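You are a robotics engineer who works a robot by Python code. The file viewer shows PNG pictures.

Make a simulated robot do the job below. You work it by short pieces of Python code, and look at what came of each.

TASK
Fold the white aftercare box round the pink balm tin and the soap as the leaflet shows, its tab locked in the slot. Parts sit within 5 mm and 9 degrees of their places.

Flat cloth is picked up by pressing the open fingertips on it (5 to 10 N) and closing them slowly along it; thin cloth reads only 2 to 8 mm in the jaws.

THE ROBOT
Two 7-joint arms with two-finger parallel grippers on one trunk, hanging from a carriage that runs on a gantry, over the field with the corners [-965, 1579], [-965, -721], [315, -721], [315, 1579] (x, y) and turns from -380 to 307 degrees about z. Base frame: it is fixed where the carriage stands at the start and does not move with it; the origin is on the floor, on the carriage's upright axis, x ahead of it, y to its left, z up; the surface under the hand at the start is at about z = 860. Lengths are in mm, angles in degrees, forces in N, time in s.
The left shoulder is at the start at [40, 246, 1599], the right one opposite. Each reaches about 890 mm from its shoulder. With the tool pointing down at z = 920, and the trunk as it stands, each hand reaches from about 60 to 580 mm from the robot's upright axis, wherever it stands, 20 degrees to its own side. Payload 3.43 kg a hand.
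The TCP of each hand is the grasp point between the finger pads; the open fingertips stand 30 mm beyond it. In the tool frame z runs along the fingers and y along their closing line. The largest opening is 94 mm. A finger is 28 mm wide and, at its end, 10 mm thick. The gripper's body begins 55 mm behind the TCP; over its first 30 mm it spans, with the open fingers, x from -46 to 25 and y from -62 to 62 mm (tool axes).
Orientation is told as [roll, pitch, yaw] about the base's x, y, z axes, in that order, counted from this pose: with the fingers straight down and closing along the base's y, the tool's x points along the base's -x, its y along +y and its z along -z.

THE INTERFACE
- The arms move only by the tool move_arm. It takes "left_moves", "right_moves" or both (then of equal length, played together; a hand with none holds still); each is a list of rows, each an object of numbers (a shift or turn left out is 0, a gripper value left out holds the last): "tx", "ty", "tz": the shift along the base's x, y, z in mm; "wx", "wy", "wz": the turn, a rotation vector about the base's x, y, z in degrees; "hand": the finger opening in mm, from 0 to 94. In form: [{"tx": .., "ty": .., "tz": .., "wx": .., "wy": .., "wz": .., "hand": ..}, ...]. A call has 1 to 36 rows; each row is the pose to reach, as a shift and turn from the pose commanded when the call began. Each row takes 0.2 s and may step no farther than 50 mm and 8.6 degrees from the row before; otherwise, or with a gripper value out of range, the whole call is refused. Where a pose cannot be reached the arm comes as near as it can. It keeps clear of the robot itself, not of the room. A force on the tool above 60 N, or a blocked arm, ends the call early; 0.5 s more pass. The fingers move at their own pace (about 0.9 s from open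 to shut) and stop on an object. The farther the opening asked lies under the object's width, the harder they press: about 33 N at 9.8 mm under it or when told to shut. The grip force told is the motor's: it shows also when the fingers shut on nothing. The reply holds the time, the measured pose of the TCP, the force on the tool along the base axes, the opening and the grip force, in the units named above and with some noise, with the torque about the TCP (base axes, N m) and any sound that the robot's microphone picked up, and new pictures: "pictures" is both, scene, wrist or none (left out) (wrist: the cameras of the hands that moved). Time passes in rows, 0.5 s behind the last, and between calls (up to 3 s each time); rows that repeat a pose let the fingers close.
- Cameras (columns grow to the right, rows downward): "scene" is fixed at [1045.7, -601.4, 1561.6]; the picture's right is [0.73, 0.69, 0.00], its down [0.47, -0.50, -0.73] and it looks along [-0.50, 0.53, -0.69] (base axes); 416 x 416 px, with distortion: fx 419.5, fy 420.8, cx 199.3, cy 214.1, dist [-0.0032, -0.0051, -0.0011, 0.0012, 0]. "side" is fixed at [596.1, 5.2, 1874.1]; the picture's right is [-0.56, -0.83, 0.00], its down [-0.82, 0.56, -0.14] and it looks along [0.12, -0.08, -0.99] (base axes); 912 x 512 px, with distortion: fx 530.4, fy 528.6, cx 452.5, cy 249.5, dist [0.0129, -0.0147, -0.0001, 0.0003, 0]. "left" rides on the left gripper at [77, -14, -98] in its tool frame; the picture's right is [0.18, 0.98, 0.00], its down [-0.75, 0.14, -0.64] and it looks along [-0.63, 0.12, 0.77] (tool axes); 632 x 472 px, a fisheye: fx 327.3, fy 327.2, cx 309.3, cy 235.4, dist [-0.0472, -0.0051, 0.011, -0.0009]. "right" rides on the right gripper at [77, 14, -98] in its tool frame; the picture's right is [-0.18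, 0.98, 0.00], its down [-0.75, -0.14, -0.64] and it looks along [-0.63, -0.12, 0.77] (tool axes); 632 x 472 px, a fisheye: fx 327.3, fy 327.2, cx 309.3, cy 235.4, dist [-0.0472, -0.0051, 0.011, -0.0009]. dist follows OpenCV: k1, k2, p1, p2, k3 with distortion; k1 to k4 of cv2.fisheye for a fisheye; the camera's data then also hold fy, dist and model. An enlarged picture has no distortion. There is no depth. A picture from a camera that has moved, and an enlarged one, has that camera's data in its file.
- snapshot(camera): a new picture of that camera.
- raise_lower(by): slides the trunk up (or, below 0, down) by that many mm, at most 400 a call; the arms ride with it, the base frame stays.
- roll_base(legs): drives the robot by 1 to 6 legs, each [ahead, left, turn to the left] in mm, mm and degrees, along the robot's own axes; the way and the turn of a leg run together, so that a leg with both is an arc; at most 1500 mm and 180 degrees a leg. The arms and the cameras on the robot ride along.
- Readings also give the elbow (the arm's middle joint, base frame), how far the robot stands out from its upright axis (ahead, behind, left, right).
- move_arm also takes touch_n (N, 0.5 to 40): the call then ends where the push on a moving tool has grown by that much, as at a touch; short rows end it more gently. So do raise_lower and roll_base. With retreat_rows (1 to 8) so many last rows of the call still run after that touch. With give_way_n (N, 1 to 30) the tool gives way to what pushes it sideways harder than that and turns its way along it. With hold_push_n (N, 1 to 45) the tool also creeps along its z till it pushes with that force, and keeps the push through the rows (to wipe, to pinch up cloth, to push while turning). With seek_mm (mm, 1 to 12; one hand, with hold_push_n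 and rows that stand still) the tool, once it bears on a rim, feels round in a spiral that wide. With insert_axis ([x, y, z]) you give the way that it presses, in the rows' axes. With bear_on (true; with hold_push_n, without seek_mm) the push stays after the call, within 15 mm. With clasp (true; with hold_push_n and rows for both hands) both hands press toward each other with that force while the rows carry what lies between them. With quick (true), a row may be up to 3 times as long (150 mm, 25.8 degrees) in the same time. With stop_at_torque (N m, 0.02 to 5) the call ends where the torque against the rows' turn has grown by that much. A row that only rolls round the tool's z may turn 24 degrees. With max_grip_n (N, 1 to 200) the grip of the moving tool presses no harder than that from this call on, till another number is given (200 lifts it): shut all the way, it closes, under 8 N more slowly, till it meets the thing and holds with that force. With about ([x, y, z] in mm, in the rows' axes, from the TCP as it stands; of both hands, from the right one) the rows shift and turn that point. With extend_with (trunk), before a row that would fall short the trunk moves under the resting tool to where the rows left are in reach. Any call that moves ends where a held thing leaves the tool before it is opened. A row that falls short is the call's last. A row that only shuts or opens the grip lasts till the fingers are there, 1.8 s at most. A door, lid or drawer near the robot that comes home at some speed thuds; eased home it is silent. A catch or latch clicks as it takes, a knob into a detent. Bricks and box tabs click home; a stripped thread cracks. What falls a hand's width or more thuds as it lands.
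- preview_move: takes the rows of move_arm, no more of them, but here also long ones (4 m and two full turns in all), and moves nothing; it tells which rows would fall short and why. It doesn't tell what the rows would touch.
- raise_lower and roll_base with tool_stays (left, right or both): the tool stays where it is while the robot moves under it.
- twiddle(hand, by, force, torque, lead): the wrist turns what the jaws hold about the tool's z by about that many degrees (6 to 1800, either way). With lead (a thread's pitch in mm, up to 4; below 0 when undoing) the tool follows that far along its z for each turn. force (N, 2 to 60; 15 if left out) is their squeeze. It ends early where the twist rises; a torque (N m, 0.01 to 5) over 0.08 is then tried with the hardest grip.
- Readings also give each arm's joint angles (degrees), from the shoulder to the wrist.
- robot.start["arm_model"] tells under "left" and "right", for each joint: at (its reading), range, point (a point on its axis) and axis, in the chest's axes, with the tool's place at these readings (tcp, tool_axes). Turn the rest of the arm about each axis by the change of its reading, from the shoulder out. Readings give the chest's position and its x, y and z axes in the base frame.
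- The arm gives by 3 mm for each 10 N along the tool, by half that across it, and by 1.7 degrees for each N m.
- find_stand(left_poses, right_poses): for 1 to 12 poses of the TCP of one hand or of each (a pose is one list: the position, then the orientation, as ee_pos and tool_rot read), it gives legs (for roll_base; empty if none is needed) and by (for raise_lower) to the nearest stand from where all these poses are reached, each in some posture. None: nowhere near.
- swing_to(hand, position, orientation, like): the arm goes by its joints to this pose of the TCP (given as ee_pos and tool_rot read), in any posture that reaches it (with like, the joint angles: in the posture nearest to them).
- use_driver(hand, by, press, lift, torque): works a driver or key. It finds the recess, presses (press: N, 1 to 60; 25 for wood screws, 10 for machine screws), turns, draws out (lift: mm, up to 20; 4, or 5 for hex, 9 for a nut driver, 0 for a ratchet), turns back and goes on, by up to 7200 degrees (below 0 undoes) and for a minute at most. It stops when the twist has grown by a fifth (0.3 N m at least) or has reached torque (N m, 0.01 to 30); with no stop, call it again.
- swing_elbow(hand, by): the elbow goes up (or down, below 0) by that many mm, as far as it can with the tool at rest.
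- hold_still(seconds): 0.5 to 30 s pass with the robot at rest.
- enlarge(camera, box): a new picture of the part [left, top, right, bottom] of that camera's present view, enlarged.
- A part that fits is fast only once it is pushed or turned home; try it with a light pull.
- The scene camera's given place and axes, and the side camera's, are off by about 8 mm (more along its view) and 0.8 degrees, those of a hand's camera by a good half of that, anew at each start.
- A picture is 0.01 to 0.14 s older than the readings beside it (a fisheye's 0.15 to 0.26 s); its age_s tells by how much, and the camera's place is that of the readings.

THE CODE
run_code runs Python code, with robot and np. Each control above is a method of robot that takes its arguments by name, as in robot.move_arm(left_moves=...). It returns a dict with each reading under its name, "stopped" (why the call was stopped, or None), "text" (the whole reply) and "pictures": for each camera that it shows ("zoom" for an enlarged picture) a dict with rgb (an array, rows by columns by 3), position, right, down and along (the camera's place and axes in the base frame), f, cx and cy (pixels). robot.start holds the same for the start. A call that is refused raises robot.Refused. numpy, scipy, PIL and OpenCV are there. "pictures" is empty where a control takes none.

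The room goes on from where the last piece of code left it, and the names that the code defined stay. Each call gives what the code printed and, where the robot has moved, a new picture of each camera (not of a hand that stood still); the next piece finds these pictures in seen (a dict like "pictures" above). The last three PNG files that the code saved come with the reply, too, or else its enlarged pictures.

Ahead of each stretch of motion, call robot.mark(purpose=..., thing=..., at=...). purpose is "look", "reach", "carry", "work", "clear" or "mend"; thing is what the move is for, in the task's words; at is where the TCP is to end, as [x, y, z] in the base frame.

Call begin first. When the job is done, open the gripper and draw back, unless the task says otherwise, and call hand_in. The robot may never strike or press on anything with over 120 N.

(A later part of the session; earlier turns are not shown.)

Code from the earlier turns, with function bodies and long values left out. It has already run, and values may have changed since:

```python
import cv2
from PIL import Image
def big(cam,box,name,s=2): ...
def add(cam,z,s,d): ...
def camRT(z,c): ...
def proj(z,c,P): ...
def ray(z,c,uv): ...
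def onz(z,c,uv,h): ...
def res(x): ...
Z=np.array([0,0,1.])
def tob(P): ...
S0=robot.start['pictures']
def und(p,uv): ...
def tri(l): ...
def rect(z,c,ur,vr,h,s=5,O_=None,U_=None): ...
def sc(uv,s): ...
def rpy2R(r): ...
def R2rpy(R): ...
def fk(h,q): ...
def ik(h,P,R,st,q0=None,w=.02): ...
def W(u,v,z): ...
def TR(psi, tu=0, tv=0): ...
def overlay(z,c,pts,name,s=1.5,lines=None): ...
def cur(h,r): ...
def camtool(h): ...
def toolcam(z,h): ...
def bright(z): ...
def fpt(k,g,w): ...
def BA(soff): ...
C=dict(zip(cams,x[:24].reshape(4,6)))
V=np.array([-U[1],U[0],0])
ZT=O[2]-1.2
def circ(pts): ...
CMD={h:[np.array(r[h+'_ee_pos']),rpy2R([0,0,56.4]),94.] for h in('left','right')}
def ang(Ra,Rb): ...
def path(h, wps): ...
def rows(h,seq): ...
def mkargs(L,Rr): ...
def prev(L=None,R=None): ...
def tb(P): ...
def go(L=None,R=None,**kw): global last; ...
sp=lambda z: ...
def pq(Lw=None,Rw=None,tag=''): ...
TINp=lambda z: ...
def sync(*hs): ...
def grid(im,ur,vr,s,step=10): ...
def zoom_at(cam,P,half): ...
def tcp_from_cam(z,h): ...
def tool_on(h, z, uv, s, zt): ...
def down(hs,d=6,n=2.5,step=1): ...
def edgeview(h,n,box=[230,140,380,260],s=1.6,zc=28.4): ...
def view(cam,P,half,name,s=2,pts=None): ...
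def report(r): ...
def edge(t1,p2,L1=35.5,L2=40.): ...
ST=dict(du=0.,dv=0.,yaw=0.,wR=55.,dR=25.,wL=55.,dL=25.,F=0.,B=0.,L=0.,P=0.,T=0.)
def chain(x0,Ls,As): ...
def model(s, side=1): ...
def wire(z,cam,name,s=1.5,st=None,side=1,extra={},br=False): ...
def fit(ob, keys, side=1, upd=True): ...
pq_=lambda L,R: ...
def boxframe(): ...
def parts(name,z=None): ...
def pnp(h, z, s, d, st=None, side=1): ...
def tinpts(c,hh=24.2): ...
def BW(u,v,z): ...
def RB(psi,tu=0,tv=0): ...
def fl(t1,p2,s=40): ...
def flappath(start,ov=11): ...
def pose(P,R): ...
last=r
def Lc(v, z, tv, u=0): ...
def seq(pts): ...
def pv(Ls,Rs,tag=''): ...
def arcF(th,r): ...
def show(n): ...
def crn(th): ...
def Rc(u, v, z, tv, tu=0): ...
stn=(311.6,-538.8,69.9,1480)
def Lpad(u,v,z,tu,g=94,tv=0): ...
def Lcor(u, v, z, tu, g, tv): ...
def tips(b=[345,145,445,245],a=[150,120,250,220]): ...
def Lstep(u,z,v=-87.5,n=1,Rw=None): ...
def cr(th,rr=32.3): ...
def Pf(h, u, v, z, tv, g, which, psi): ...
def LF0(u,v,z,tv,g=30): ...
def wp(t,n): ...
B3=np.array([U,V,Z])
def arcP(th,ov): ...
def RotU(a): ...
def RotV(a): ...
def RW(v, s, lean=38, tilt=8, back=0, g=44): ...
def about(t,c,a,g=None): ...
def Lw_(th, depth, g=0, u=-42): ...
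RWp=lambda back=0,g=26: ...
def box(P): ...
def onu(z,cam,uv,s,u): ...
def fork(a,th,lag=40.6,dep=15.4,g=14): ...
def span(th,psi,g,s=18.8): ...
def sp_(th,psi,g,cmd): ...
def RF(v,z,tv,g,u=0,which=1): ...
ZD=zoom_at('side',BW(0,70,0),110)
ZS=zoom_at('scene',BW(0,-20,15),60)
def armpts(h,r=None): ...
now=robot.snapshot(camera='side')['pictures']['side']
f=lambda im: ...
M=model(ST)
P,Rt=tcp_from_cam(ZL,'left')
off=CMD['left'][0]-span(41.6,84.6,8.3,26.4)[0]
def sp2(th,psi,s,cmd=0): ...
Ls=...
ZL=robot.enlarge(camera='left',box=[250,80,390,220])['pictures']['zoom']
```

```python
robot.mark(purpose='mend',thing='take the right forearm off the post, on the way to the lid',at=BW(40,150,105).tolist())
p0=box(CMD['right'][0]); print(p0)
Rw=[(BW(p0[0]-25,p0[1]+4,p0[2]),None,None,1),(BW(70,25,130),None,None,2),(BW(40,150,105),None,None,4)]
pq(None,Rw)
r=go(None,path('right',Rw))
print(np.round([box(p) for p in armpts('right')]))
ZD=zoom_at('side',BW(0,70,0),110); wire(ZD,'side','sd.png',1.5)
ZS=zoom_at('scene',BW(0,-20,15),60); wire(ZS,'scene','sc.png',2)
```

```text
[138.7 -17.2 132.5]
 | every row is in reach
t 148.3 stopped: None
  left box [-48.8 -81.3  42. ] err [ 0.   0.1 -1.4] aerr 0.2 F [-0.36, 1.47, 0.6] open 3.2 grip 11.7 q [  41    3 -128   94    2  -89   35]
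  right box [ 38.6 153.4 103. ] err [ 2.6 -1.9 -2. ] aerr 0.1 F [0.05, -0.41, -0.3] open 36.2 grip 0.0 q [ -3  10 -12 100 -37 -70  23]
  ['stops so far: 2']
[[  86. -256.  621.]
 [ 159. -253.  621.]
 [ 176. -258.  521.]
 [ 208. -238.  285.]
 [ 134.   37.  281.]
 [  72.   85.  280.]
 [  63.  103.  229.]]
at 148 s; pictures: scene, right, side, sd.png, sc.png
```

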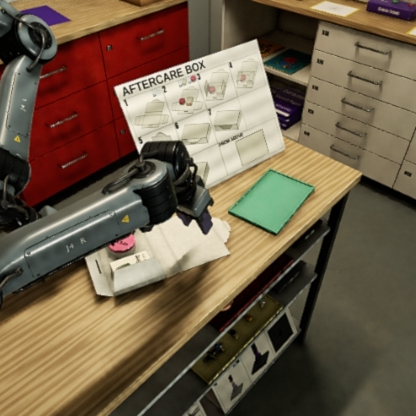

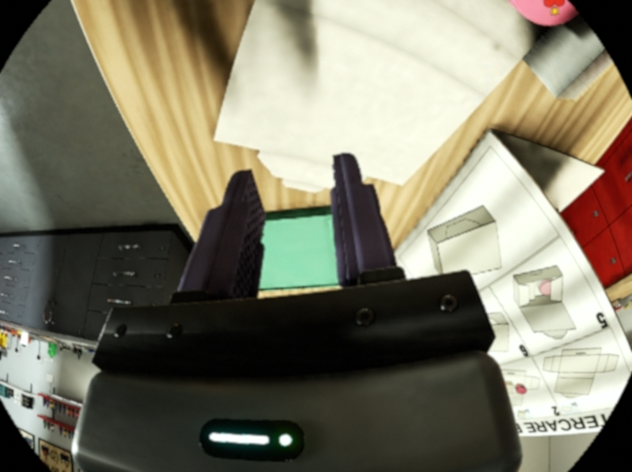

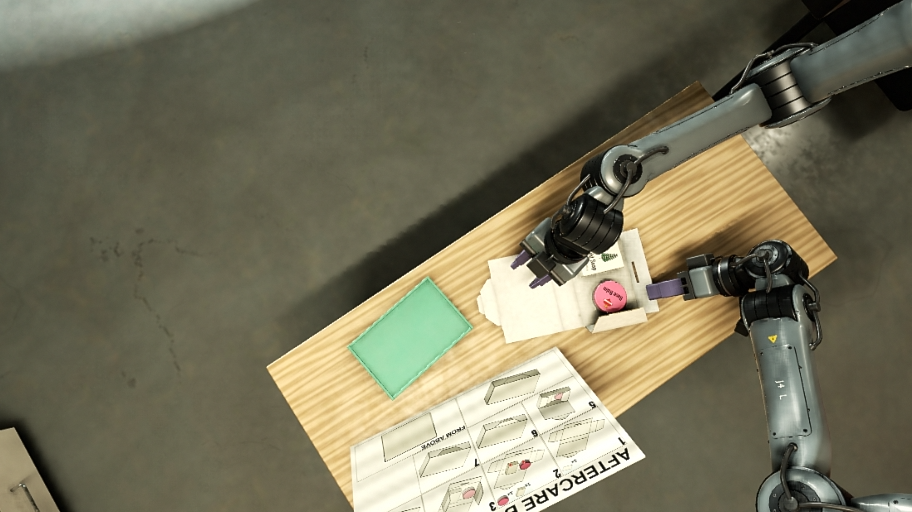

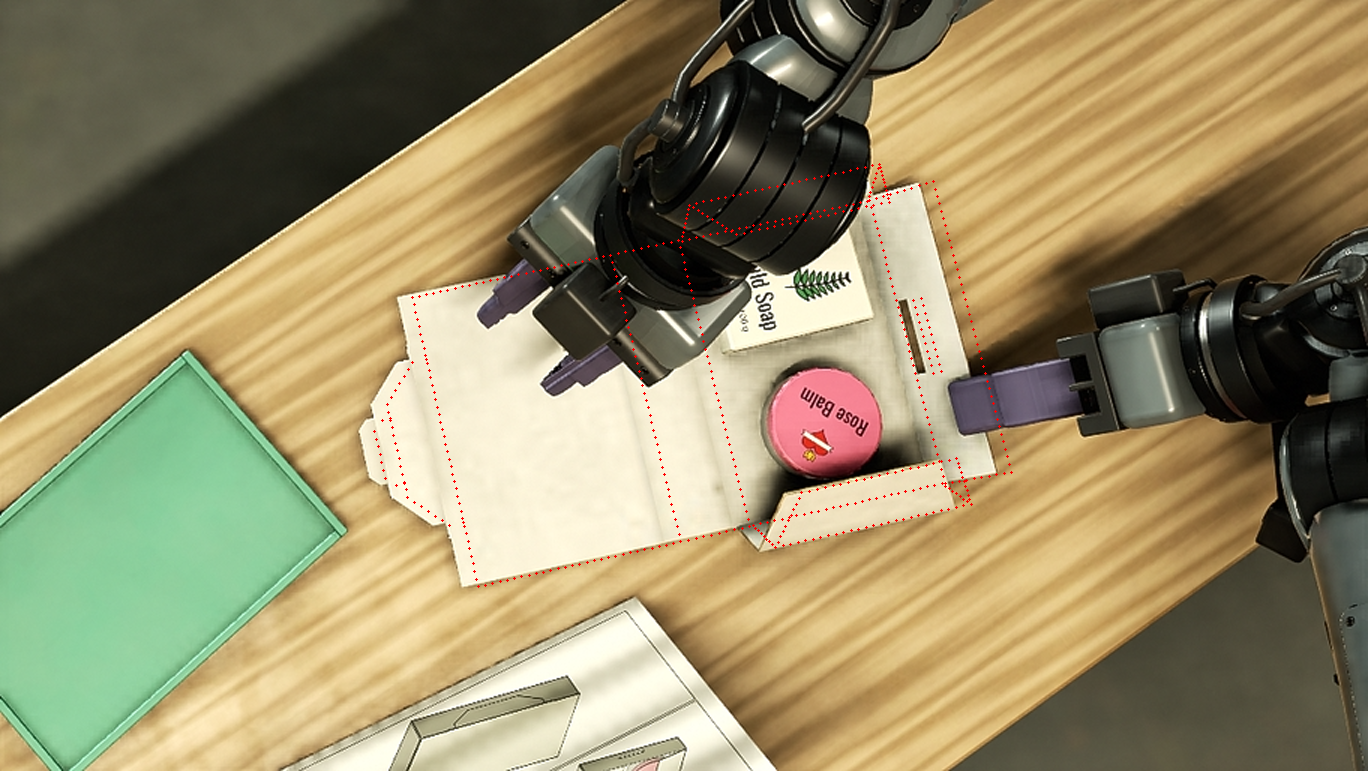

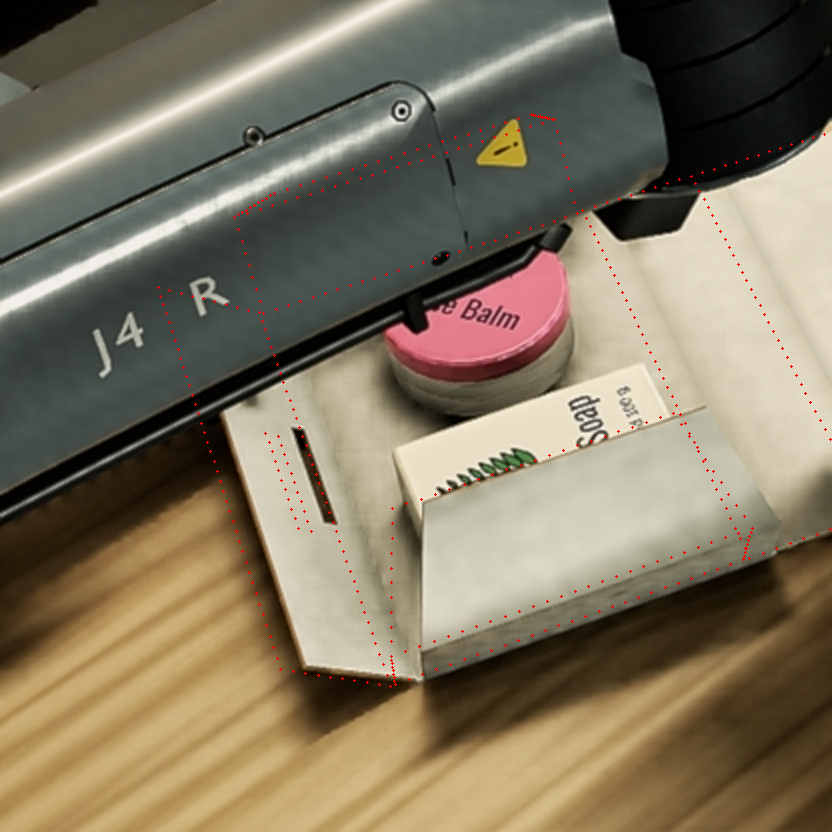

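```python
o=fit([('side',ZD,1.5,{'LR':(398,297),'LL':(463,587),'FR':(919,183),'FL':(997,474),'SRi':(899,301),'SLi':(917,373)}),('left',ZL,1.5,{'FL':(452,298),'GL':(553,166)}),('scene',ZS,2,{'FR':(306,665),'GR':(421,678)})],['du','dv','yaw','F'])
M=model(ST,0); P,Rt=tcp_from_cam(ZL,'left'); print([np.round(Rt.T@(M[k]-P),1) for k in('FL','FR','GL','GR')])
print(box(CMD['left'][0]),box(CMD['left'][0]+30.8*CMD['left'][1][:,2]),box(P),box(P+30.8*Rt[:,2]))
for x in (37,38,39):
    o=[]
    for uv in [(452,298),(553,166)]:
        t,d=ray(toolcam(ZL,'left'),C['left'],sc(uv,1.5)); o.append(t+d*(x-t[0])/d[0])
    print(x,np.round(o,1).tolist(),np.linalg.norm(o[0]-o[1]),np.degrees(np.arctan2(*(o[1]-o[0])[1:])))
```

```text
{'du': -4.6, 'dv': 13.9, 'yaw': -0.6, 'F': 37.4} rms mm 0.62
[array([36.8, -0.3, 22.6]), array([-123. ,   -0.1,   22.6]), array([36.8,  9.1, 58. ]), array([-123. ,    9.3,   58. ])]
[-43.2 -95.7  43.4] [-43.2 -76.7  19.1] [-43.1 -97.7  40.5] [-43.1 -78.8  16.2]
37 [[37.0, -0.2, 23.6], [37.0, 8.5, 56.6]] 34.133638416896765 14.749442157581914
38 [[38.0, -0.5, 20.7], [38.0, 8.0, 52.9]] 33.30322114391883 14.749442157581917
39 [[39.0, -0.8, 17.7], [39.0, 7.5, 49.1]] 32.47280387094086 14.749442157581933
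at 148 s; pictures: none, as the robot has not moved
```

```python
uL=round(box(CMD['left'][0])[0],1)
def pin(th,dv=0,s=29.2,dz=.4): p,R=span(th,th,0,s); return (p+(dv+.8)*V+dz*Z,R,0)
Ls=[(CMD['left'][0],CMD['left'][1],0),((CMD['left'][0]+pin(52)[0])/2,RB(0,0,38),0),pin(53,-1)]+[pin(th,d) for th,d in [(60,-2),(68,-3),(76,-4),(84,-5),(92,-6),(100,-7),(106,-8),(106,-8),(99,-8),(92,-8),(85,-8),(85,-8),(85,-8)]]
ST['dv']-=8
Rw=[(BW(18,215,75),RotV(3)@RB(158,0,5),36,6),wp(RF(250,7,-2.6,36),6),(None,None,None,4)]
Rs=path('right',Rw)
print([round(ang(a[1],b[1]),1) for a,b in zip([CMD['right']]+Rs,Rs)]); print(np.round([box(x[0]) for x in [CMD['left']]+Ls],1).tolist())
pv(Ls,Rs)
q,e,pts=ik('right',Rs[-1][0],Rs[-1][1],stn,np.array(last['right_joint angles'])); print(np.round(q),np.round([box(p) for p in pts[3:]]))
```

```text
[np.float64(6.5), np.float64(6.5), np.float64(6.5), np.float64(6.5), np.float64(6.5), np.float64(6.5), np.float64(3.9), np.float64(3.9), np.float64(3.9), np.float64(3.9), np.float64(3.9), np.float64(3.9), np.float64(0.0), np.float64(0.0), np.float64(0.0), np.float64(0.0)]
[[-43.3, -87.7, 43.4], [-43.3, -87.7, 43.4], [-43.3, -85.4, 46.0], [-43.3, -83.3, 49.3], [-43.3, -78.2, 53.3], [-43.3, -71.7, 57.0], [-43.3, -64.7, 59.6], [-43.2, -57.5, 61.0], [-43.2, -50.1, 61.3], [-43.2, -42.8, 60.4], [-43.2, -37.7, 59.0], [-43.2, -37.7, 59.0], [-43.2, -44.8, 60.6], [-43.2, -52.1, 61.3], [-43.2, -59.4, 61.1], [-43.2, -59.4, 61.1], [-43.2, -59.4, 61.1]]
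 | every row is in reach
[ 24.  -7. -14.  54.  -4. -82. -69.] [[108. -90. 327.]
 [ 28. 170. 243.]
 [  0. 242. 229.]
 [  0. 240. 174.]]
at 148 s; pictures: scene, side
```

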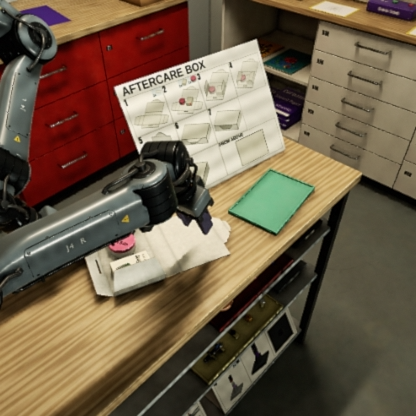

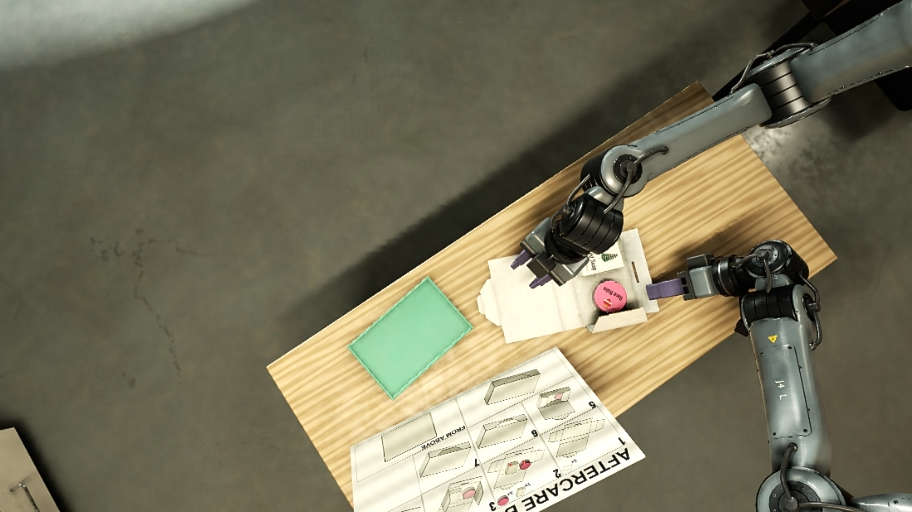

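```python
robot.mark(purpose='work',thing='front wall of the aftercare box',at=Ls[-1][0].tolist())
r=go(Ls,Rs,max_grip_n=30)
ST['F']=85
print(r['left_ft_torque'],np.round([box(p) for p in armpts('right')][3:]))
ZS=zoom_at('scene',BW(0,-20,15),60); wire(ZS,'scene','sc.png',1.6)
ZL=robot.enlarge(camera='left',box=[250,80,390,220])['pictures']['zoom']; wire(ZL,'left','wl.png',1.2,br=True)
ZR=robot.enlarge(camera='right',box=[200,90,420,290])['pictures']['zoom']; wire(ZR,'right','wr.png',1.6,br=True)
```

```text
t 152.3 stopped: None
  left box [-47.8 -53.3  60.1] err [ 0.7 -0.2 -1.1] aerr 0.5 Fmean [0.17, -0.18, -0.37] open 0.8 grip 33.3 q [  0   8 -62  97  -3 -88 -27]
  right box [ -2.8 237.9  38.3] err [-0.7 -1.4 -0.7] aerr 0.3 Fmean [-0.62, -0.09, 0.13] open 36.2 grip 0.0 q [ 36   1 -26  42 -53 -69 -17]
  ['stops so far: 2']
[0.01, -0.07, 0.06] [[145. -34. 361.]
 [ 70. 220. 258.]
 [ -0. 240. 228.]
 [  0. 238. 174.]]
at 152 s; pictures: scene, right, left, side, sc.png, wl.png, wr.png
```

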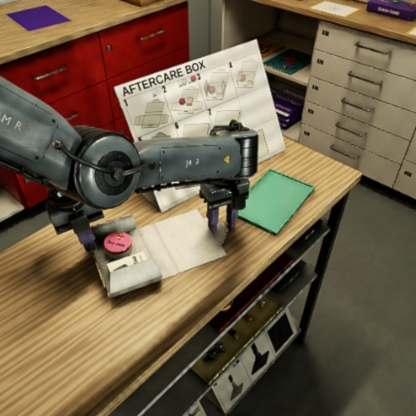

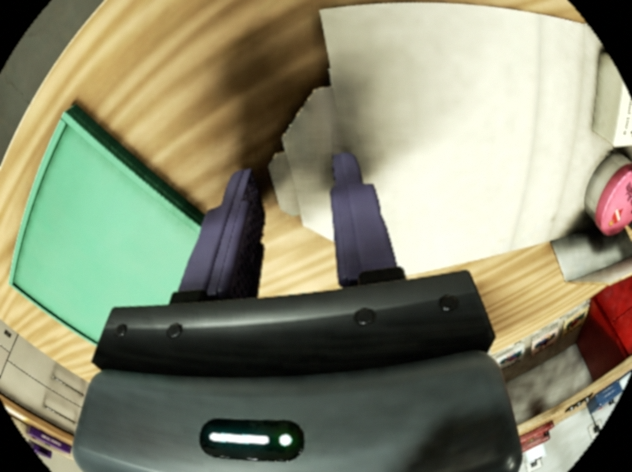

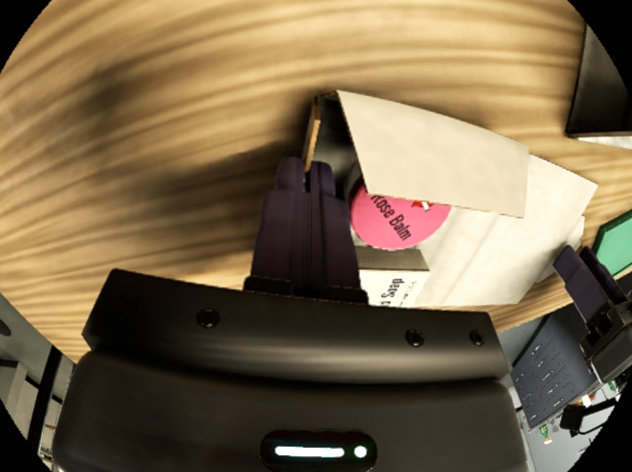

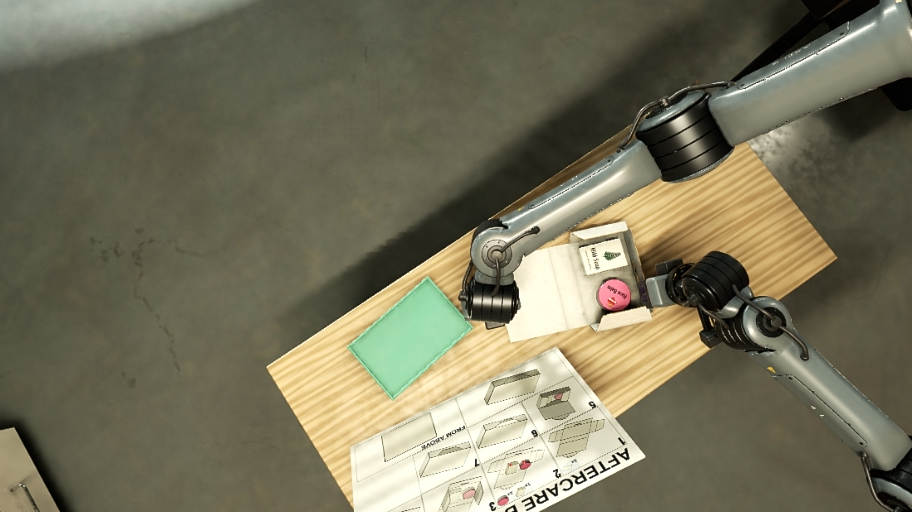

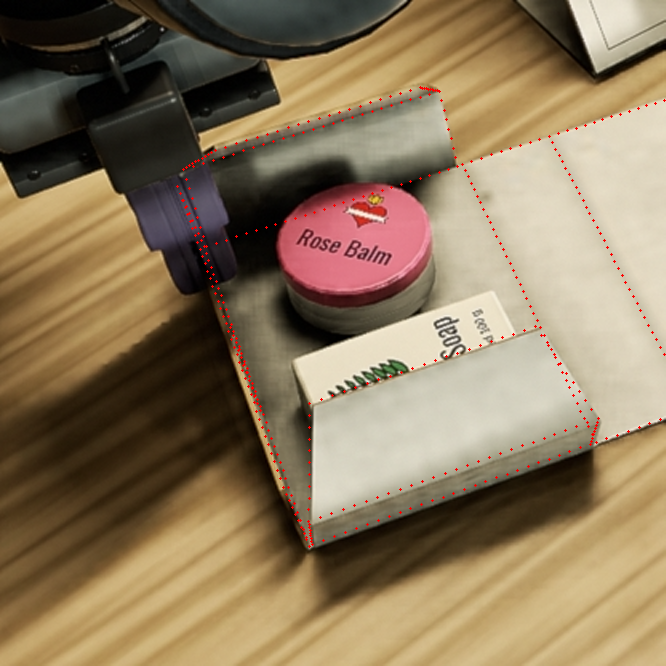

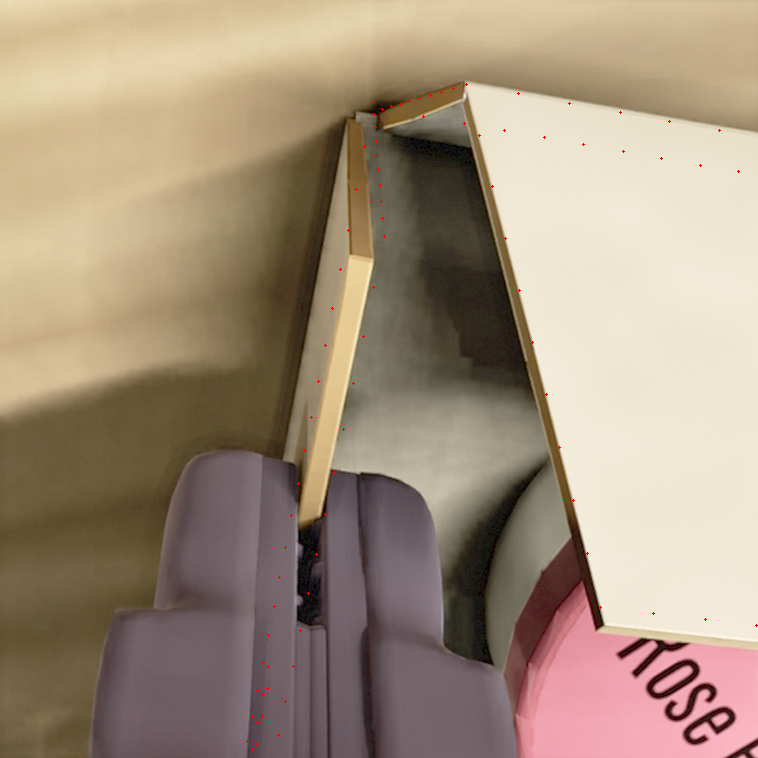

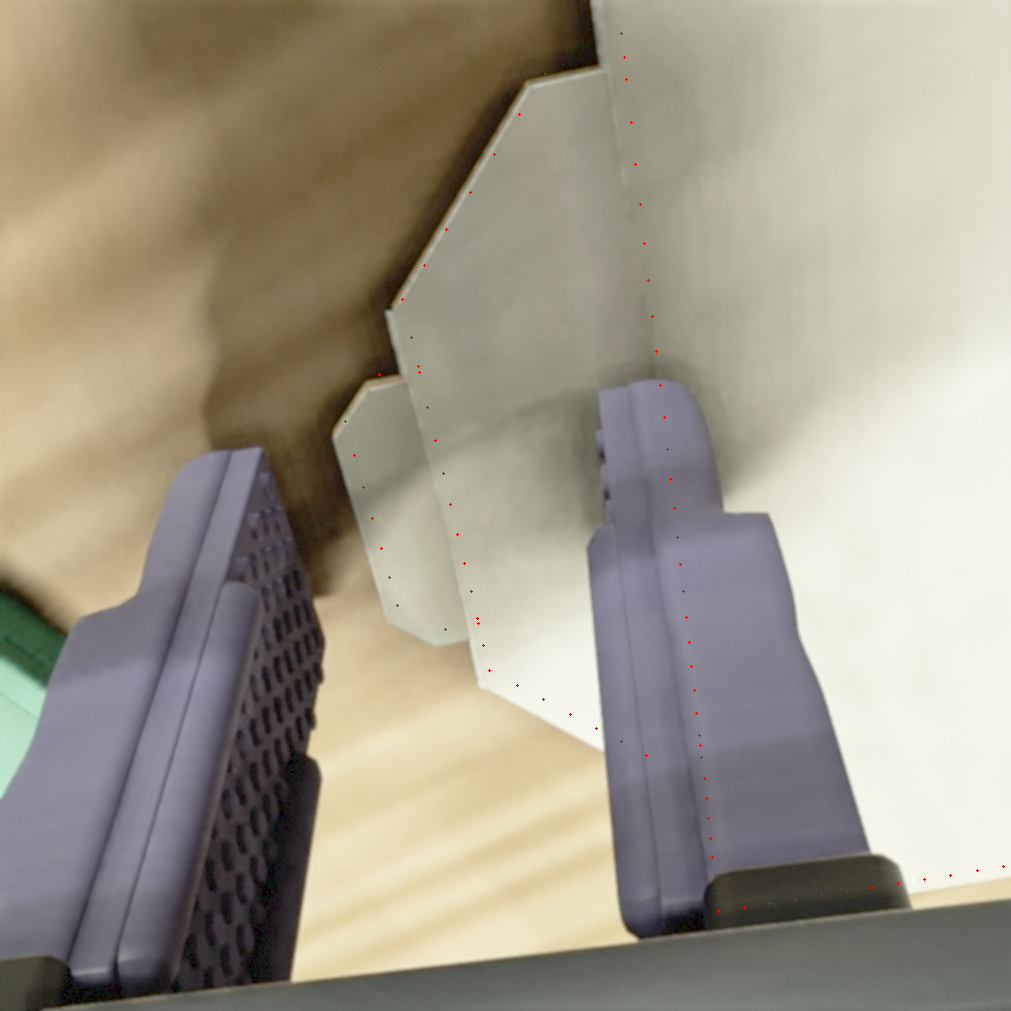

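```python
ZD=zoom_at('side',BW(0,50,0),90); wire(ZD,'side','sd.png',1.5)
P,Rt=tcp_from_cam(ZR,'right'); print(box(P),box(CMD['right'][0]))
for uv in [(333,437),(388,620),(403,378),(468,640),(605,67)]:
    t,d=ray(toolcam(ZR,'right'),C['right'],sc(uv,1.6)); Rr=CMD['right'][1]; t=CMD['right'][0]+Rr@t-.6*Z; d=Rr@d
    p=t+d*((ZT+1.2-t[2])/d[2]); print(uv,np.round(box(p),1))
for uv,y in [((261,448),1),((600,392),-1)]:
    t,d=ray(toolcam(ZR,'right'),C['right'],sc(uv,1.6)); print(t+d*(30-t[2])/d[2])
```

```text
[  1.  233.2  38.5] [ -0.  233.4  39. ]
(333, 437) [ 10.7 243.9   1.2]
(388, 620) [-15.7 243.7   1.2]
(403, 378) [ 16.2 234.4   1.2]
(468, 640) [-20.9 234.4   1.2]
(605, 67) [ 43.7 207.9   1.2]
[ 14.1 -18.8  30. ]
[14.1 18.9 30. ]
at 152 s; pictures: sd.png
```

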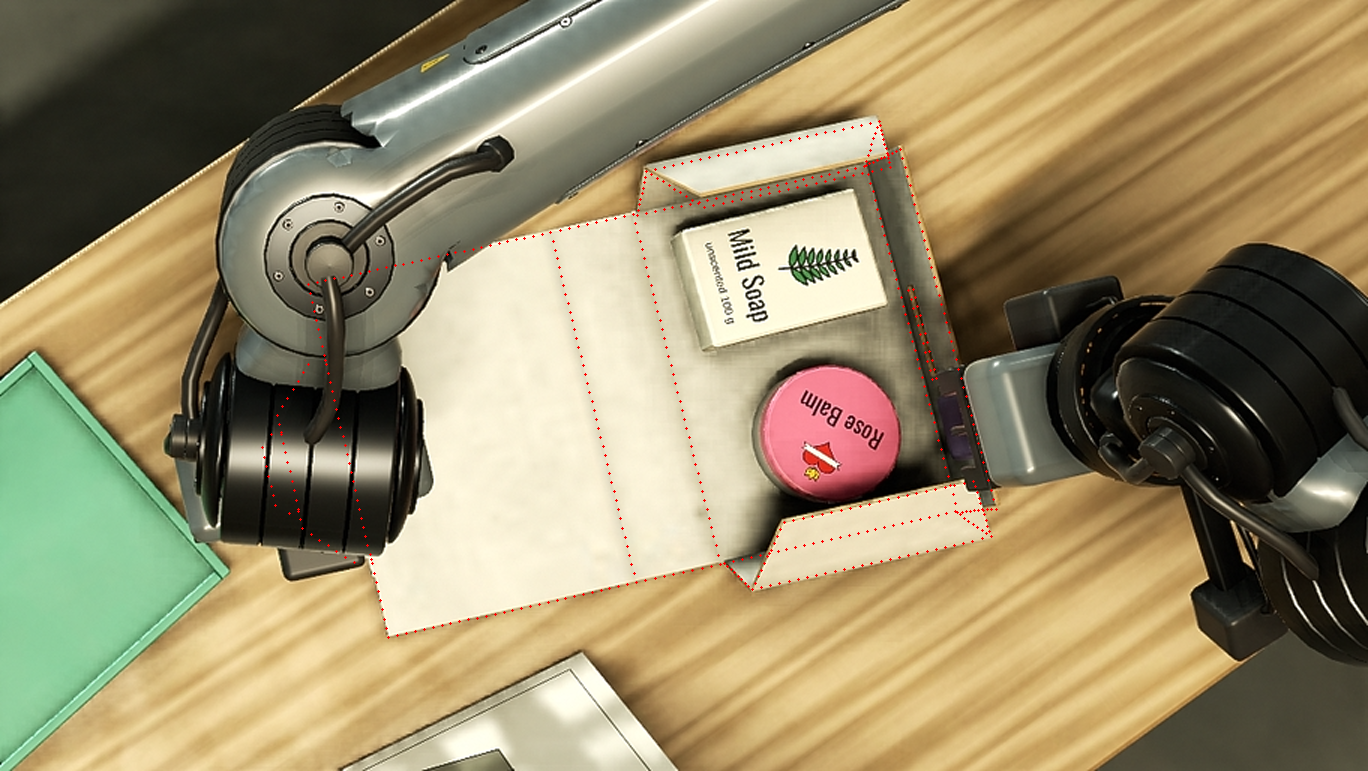

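```python
OFF=np.array([-2.4,2.0,0.])
def RF(v,z,tv,g,u=0,which=1): return (Pf('right',u+OFF[0],v+OFF[1],z+OFF[2],tv,g,which,180),RB(180,0,tv),g)
robot.mark(purpose='reach',thing='tab end of the lid, to raise lid and back wall',at=RF(238.5,-.4,-2.6,36)[0].tolist())
Rw=[wp(RF(246.5,.3,-2.6,36),2),wp(RF(243.5,-.4,-2.6,36),1),wp(RF(238.5,-.4,-2.6,36),3),(None,None,None,2)]
Lw=[(CMD['left'][0]-2*Z,None,None,2),(None,None,None,6)]
r=go(path('left',Lw),path('right',Rw))
def rtips(n='wr.png',b=[230,130,370,250],s=1.4):
    global ZR
    ZR=robot.enlarge(camera='right',box=b)['pictures']['zoom']; Image.fromarray(cv2.resize(bright(ZR)['rgb'],None,fx=s,fy=s,interpolation=cv2.INTER_CUBIC)).save(n)
rtips()
```

```text
t 153.9 stopped: None
  left box [-47.9 -53.1  59.2] err [ 0.5 -0.   0. ] aerr 0.6 Fmean [-0.51, -1.37, 2.37] open 0.8 grip 33.1 q [  0   8 -61  97  -3 -87 -27]
  right box [ -4.2 230.3  32.3] err [0.4 0.5 0.7] aerr 0.1 Fmean [-0.19, 3.08, 1.56] open 36.5 grip 1.4 q [ 34   2 -27  44 -52 -68 -16]
  ['stops so far: 2']
at 154 s; pictures: scene, right, side, wr.png
```

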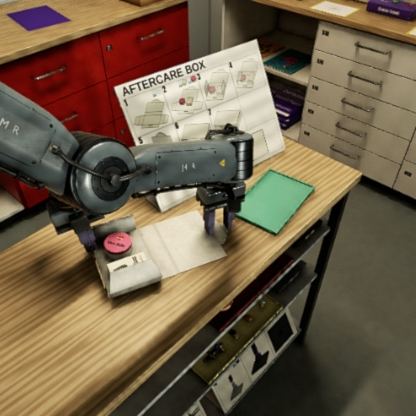

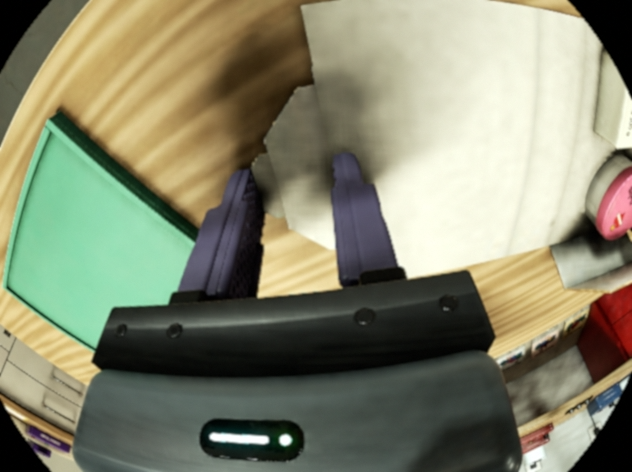

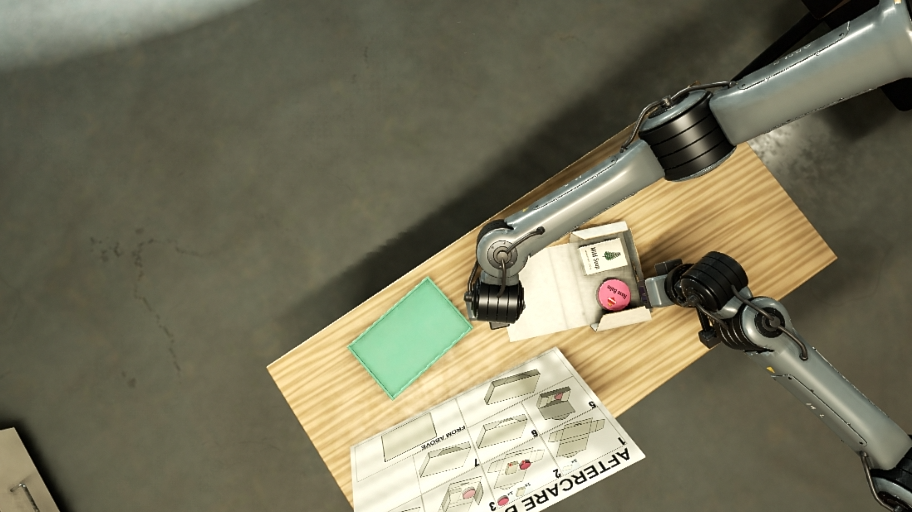

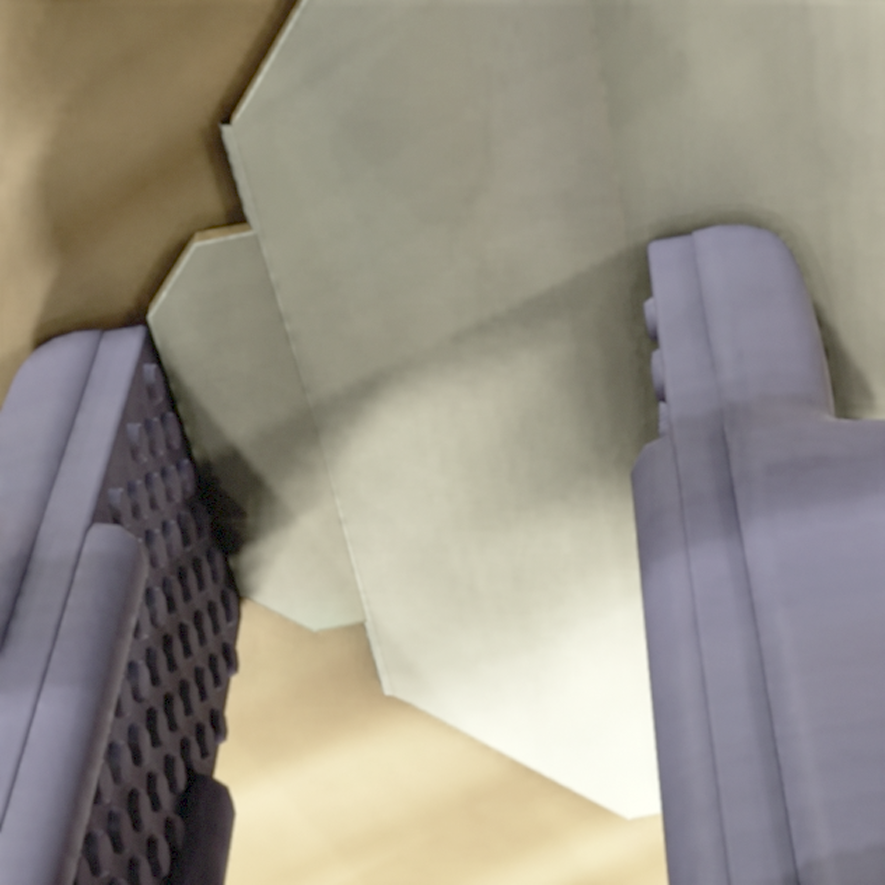

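```python
robot.mark(purpose='work',thing='back wall and lid of the aftercare box',at=RF(55,181,0,14)[0].tolist())
def arcB(b,rr,o=-.55): a=np.radians(b); return (55+rr*np.cos(a)-o*np.sin(a), .25+rr*np.sin(a)+o*np.cos(a))
Rs=[RF(*arcB(b,rr),-2.6,36) for b,rr in [(.4,183.1),(1.2,182.8),(2.5,182.7),(4.2,182.6),(6.2,182.6),(8.5,182.6),(8.5,182.6),(8.5,182.6)]]
r=go(None,Rs); rtips('wr0.png')
F=B3@np.array(r['right_mean force'])
if 1.8<F[1]<6:
    d=np.clip((3.6-F[1])/1.2,-1,1)
    Rs=[RF(*arcB(b,182.6-d),-2.6,36) for b in (10.5,13,15.5,18,18,18)]
    r=go(None,Rs); rtips()
```

```text
t 155.6 stopped: None
  left box [-48.1 -54.5  59.3] err [ 0.3 -1.4  0.1] aerr 0.7 Fmean [-0.16, -1.63, 2.49] open 0.8 grip 33.0 q [  0   8 -61  97  -3 -87 -27]
  right box [ -4.6 226.7  58.3] err [ 0.1 -0.3 -0.4] aerr 0.3 Fmean [0.01, -0.55, 0.44] open 35.8 grip 0.1 q [ 32   1 -22  50 -60 -75 -11]
  ['stops so far: 2']
at 156 s; pictures: scene, right, side, wr0.png
```

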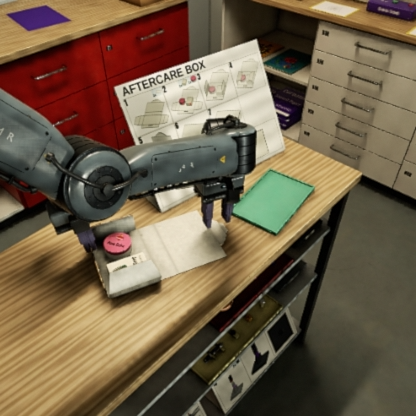

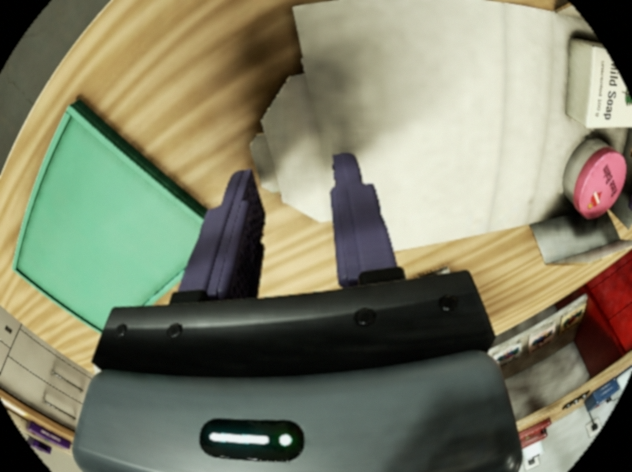

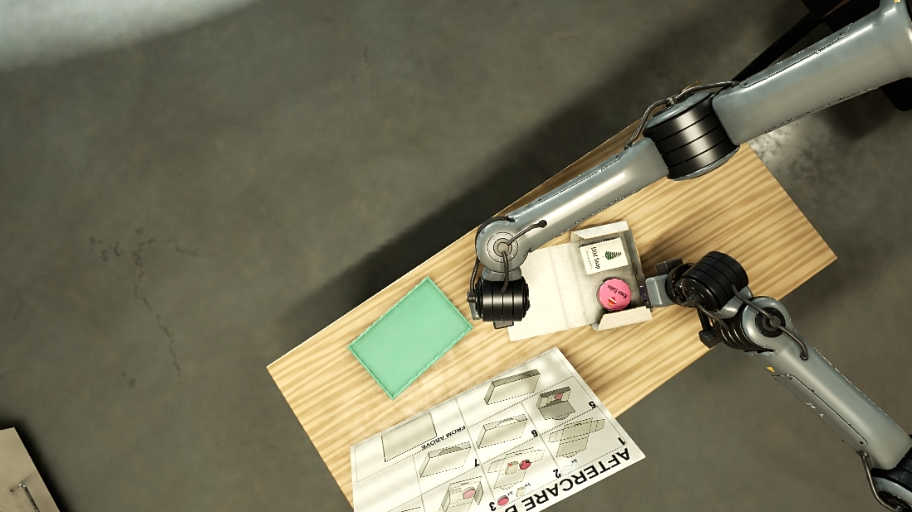

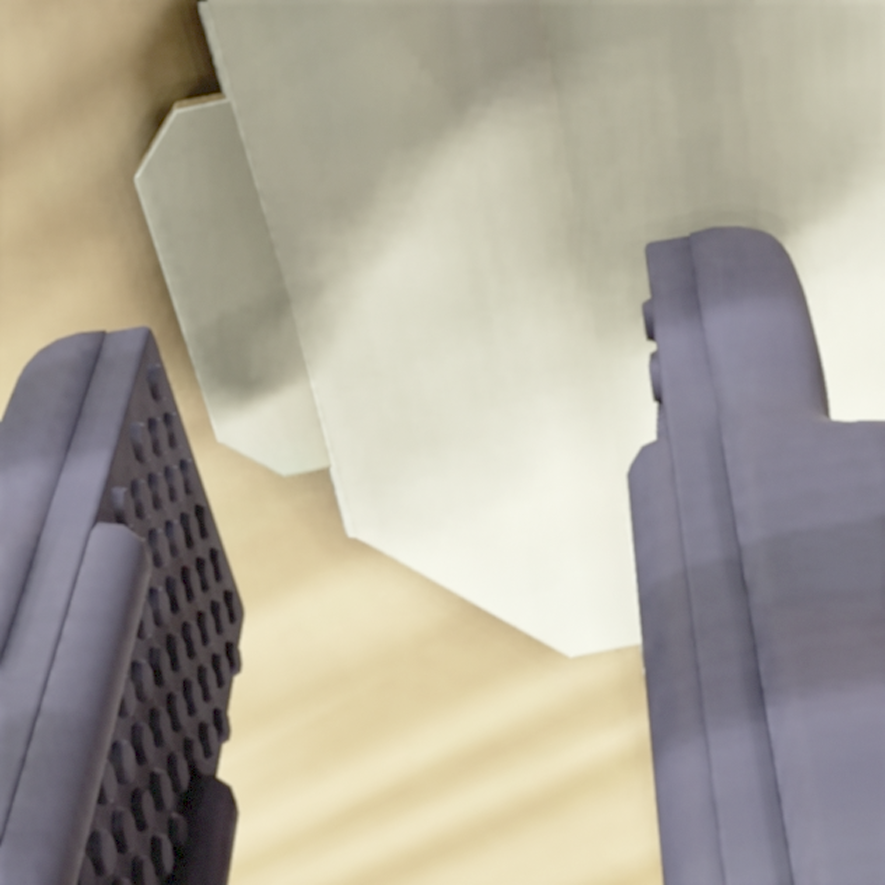

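```python
rtips('wr.png',[200,60,420,280],1.6)
def Rpick(z,uv,s,zz=1.2):
    t,d=ray(toolcam(z,'right'),C['right'],sc(uv,s)); Rr=CMD['right'][1]; t=CMD['right'][0]+Rr@t-.4*Z; d=Rr@d
    return box(t+d*((ZT+zz-t[2])/d[2]))
ZD=zoom_at('side',BW(0,50,0),90); wire(ZD,'side','sd.png',1.5)
Z3=zoom_at('scene',BW(30,200,0),30); wire(Z3,'scene','sc2.png',1.6)
```

```text
at 156 s; pictures: wr.png, sd.png, sc2.png
```

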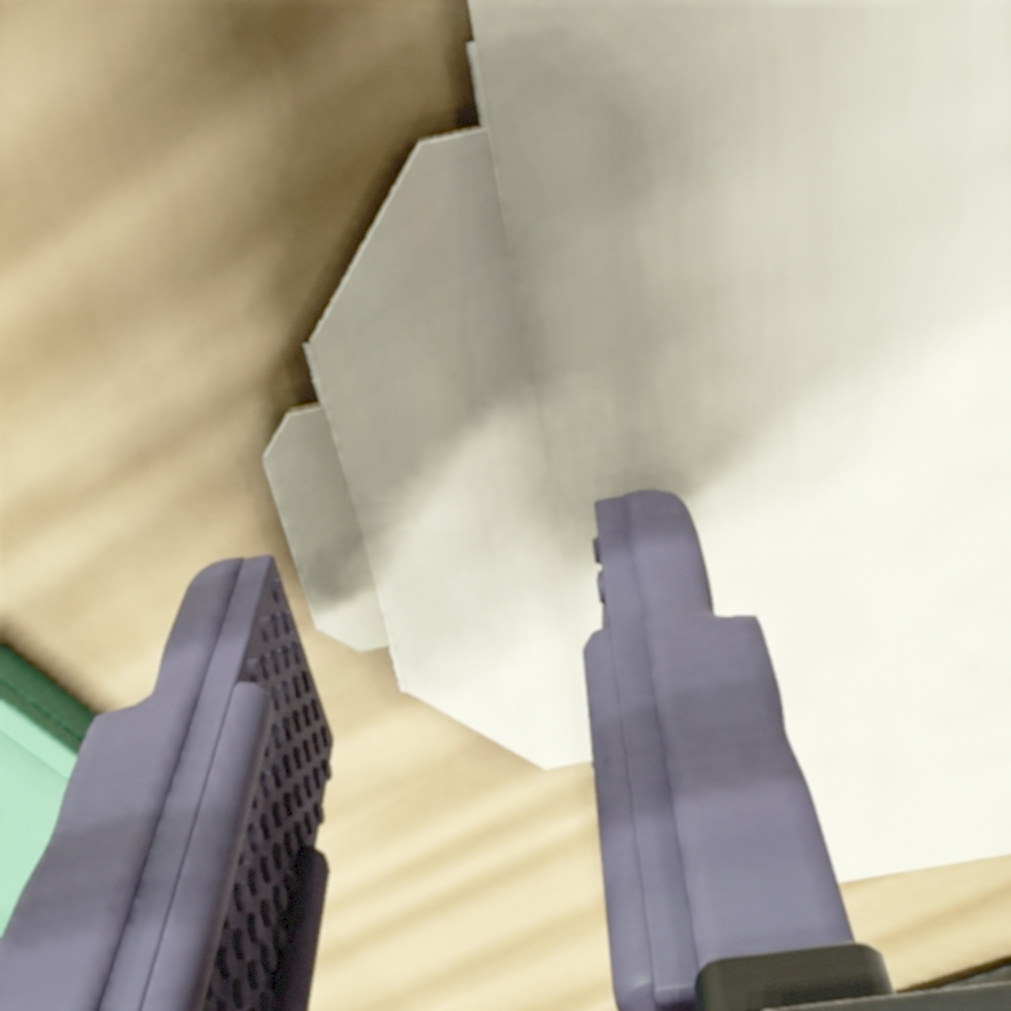

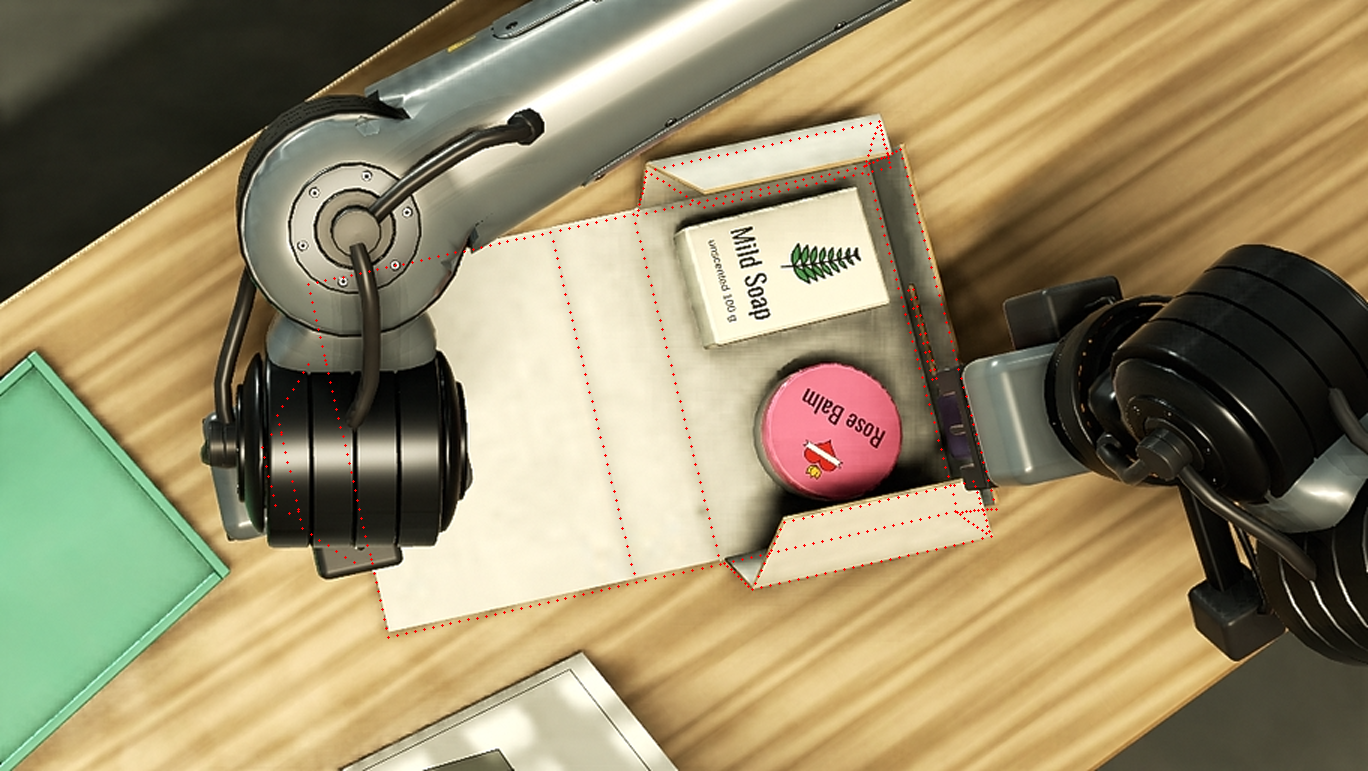

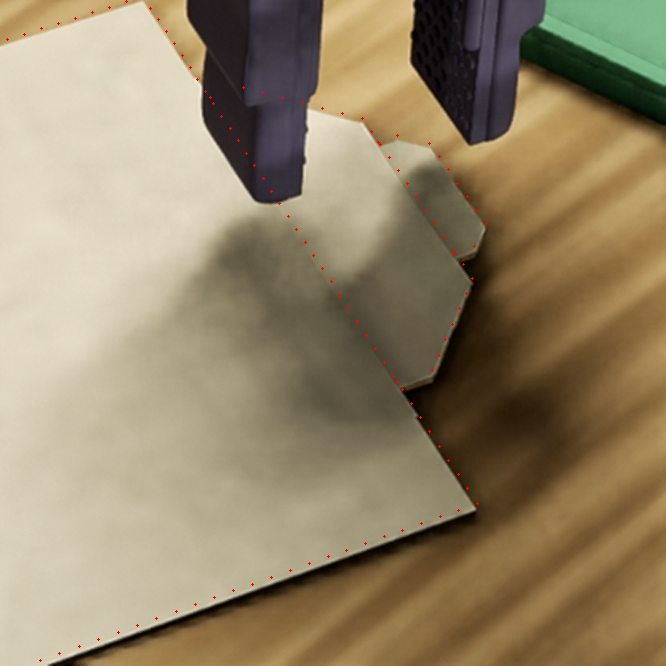

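```python
ZD=zoom_at('side',BW(0,80,10),75); wire(ZD,'side','a.png',1.5)
Z3=zoom_at('scene',BW(0,80,10),70); wire(Z3,'scene','b.png',1.6)
p=robot.snapshot(camera='right')['pictures']['right']; Image.fromarray(cv2.resize(bright(p)['rgb'],None,fx=1.5,fy=1.5)).save('c.png')
```

```text
at 156 s; pictures: a.png, b.png, c.png
```

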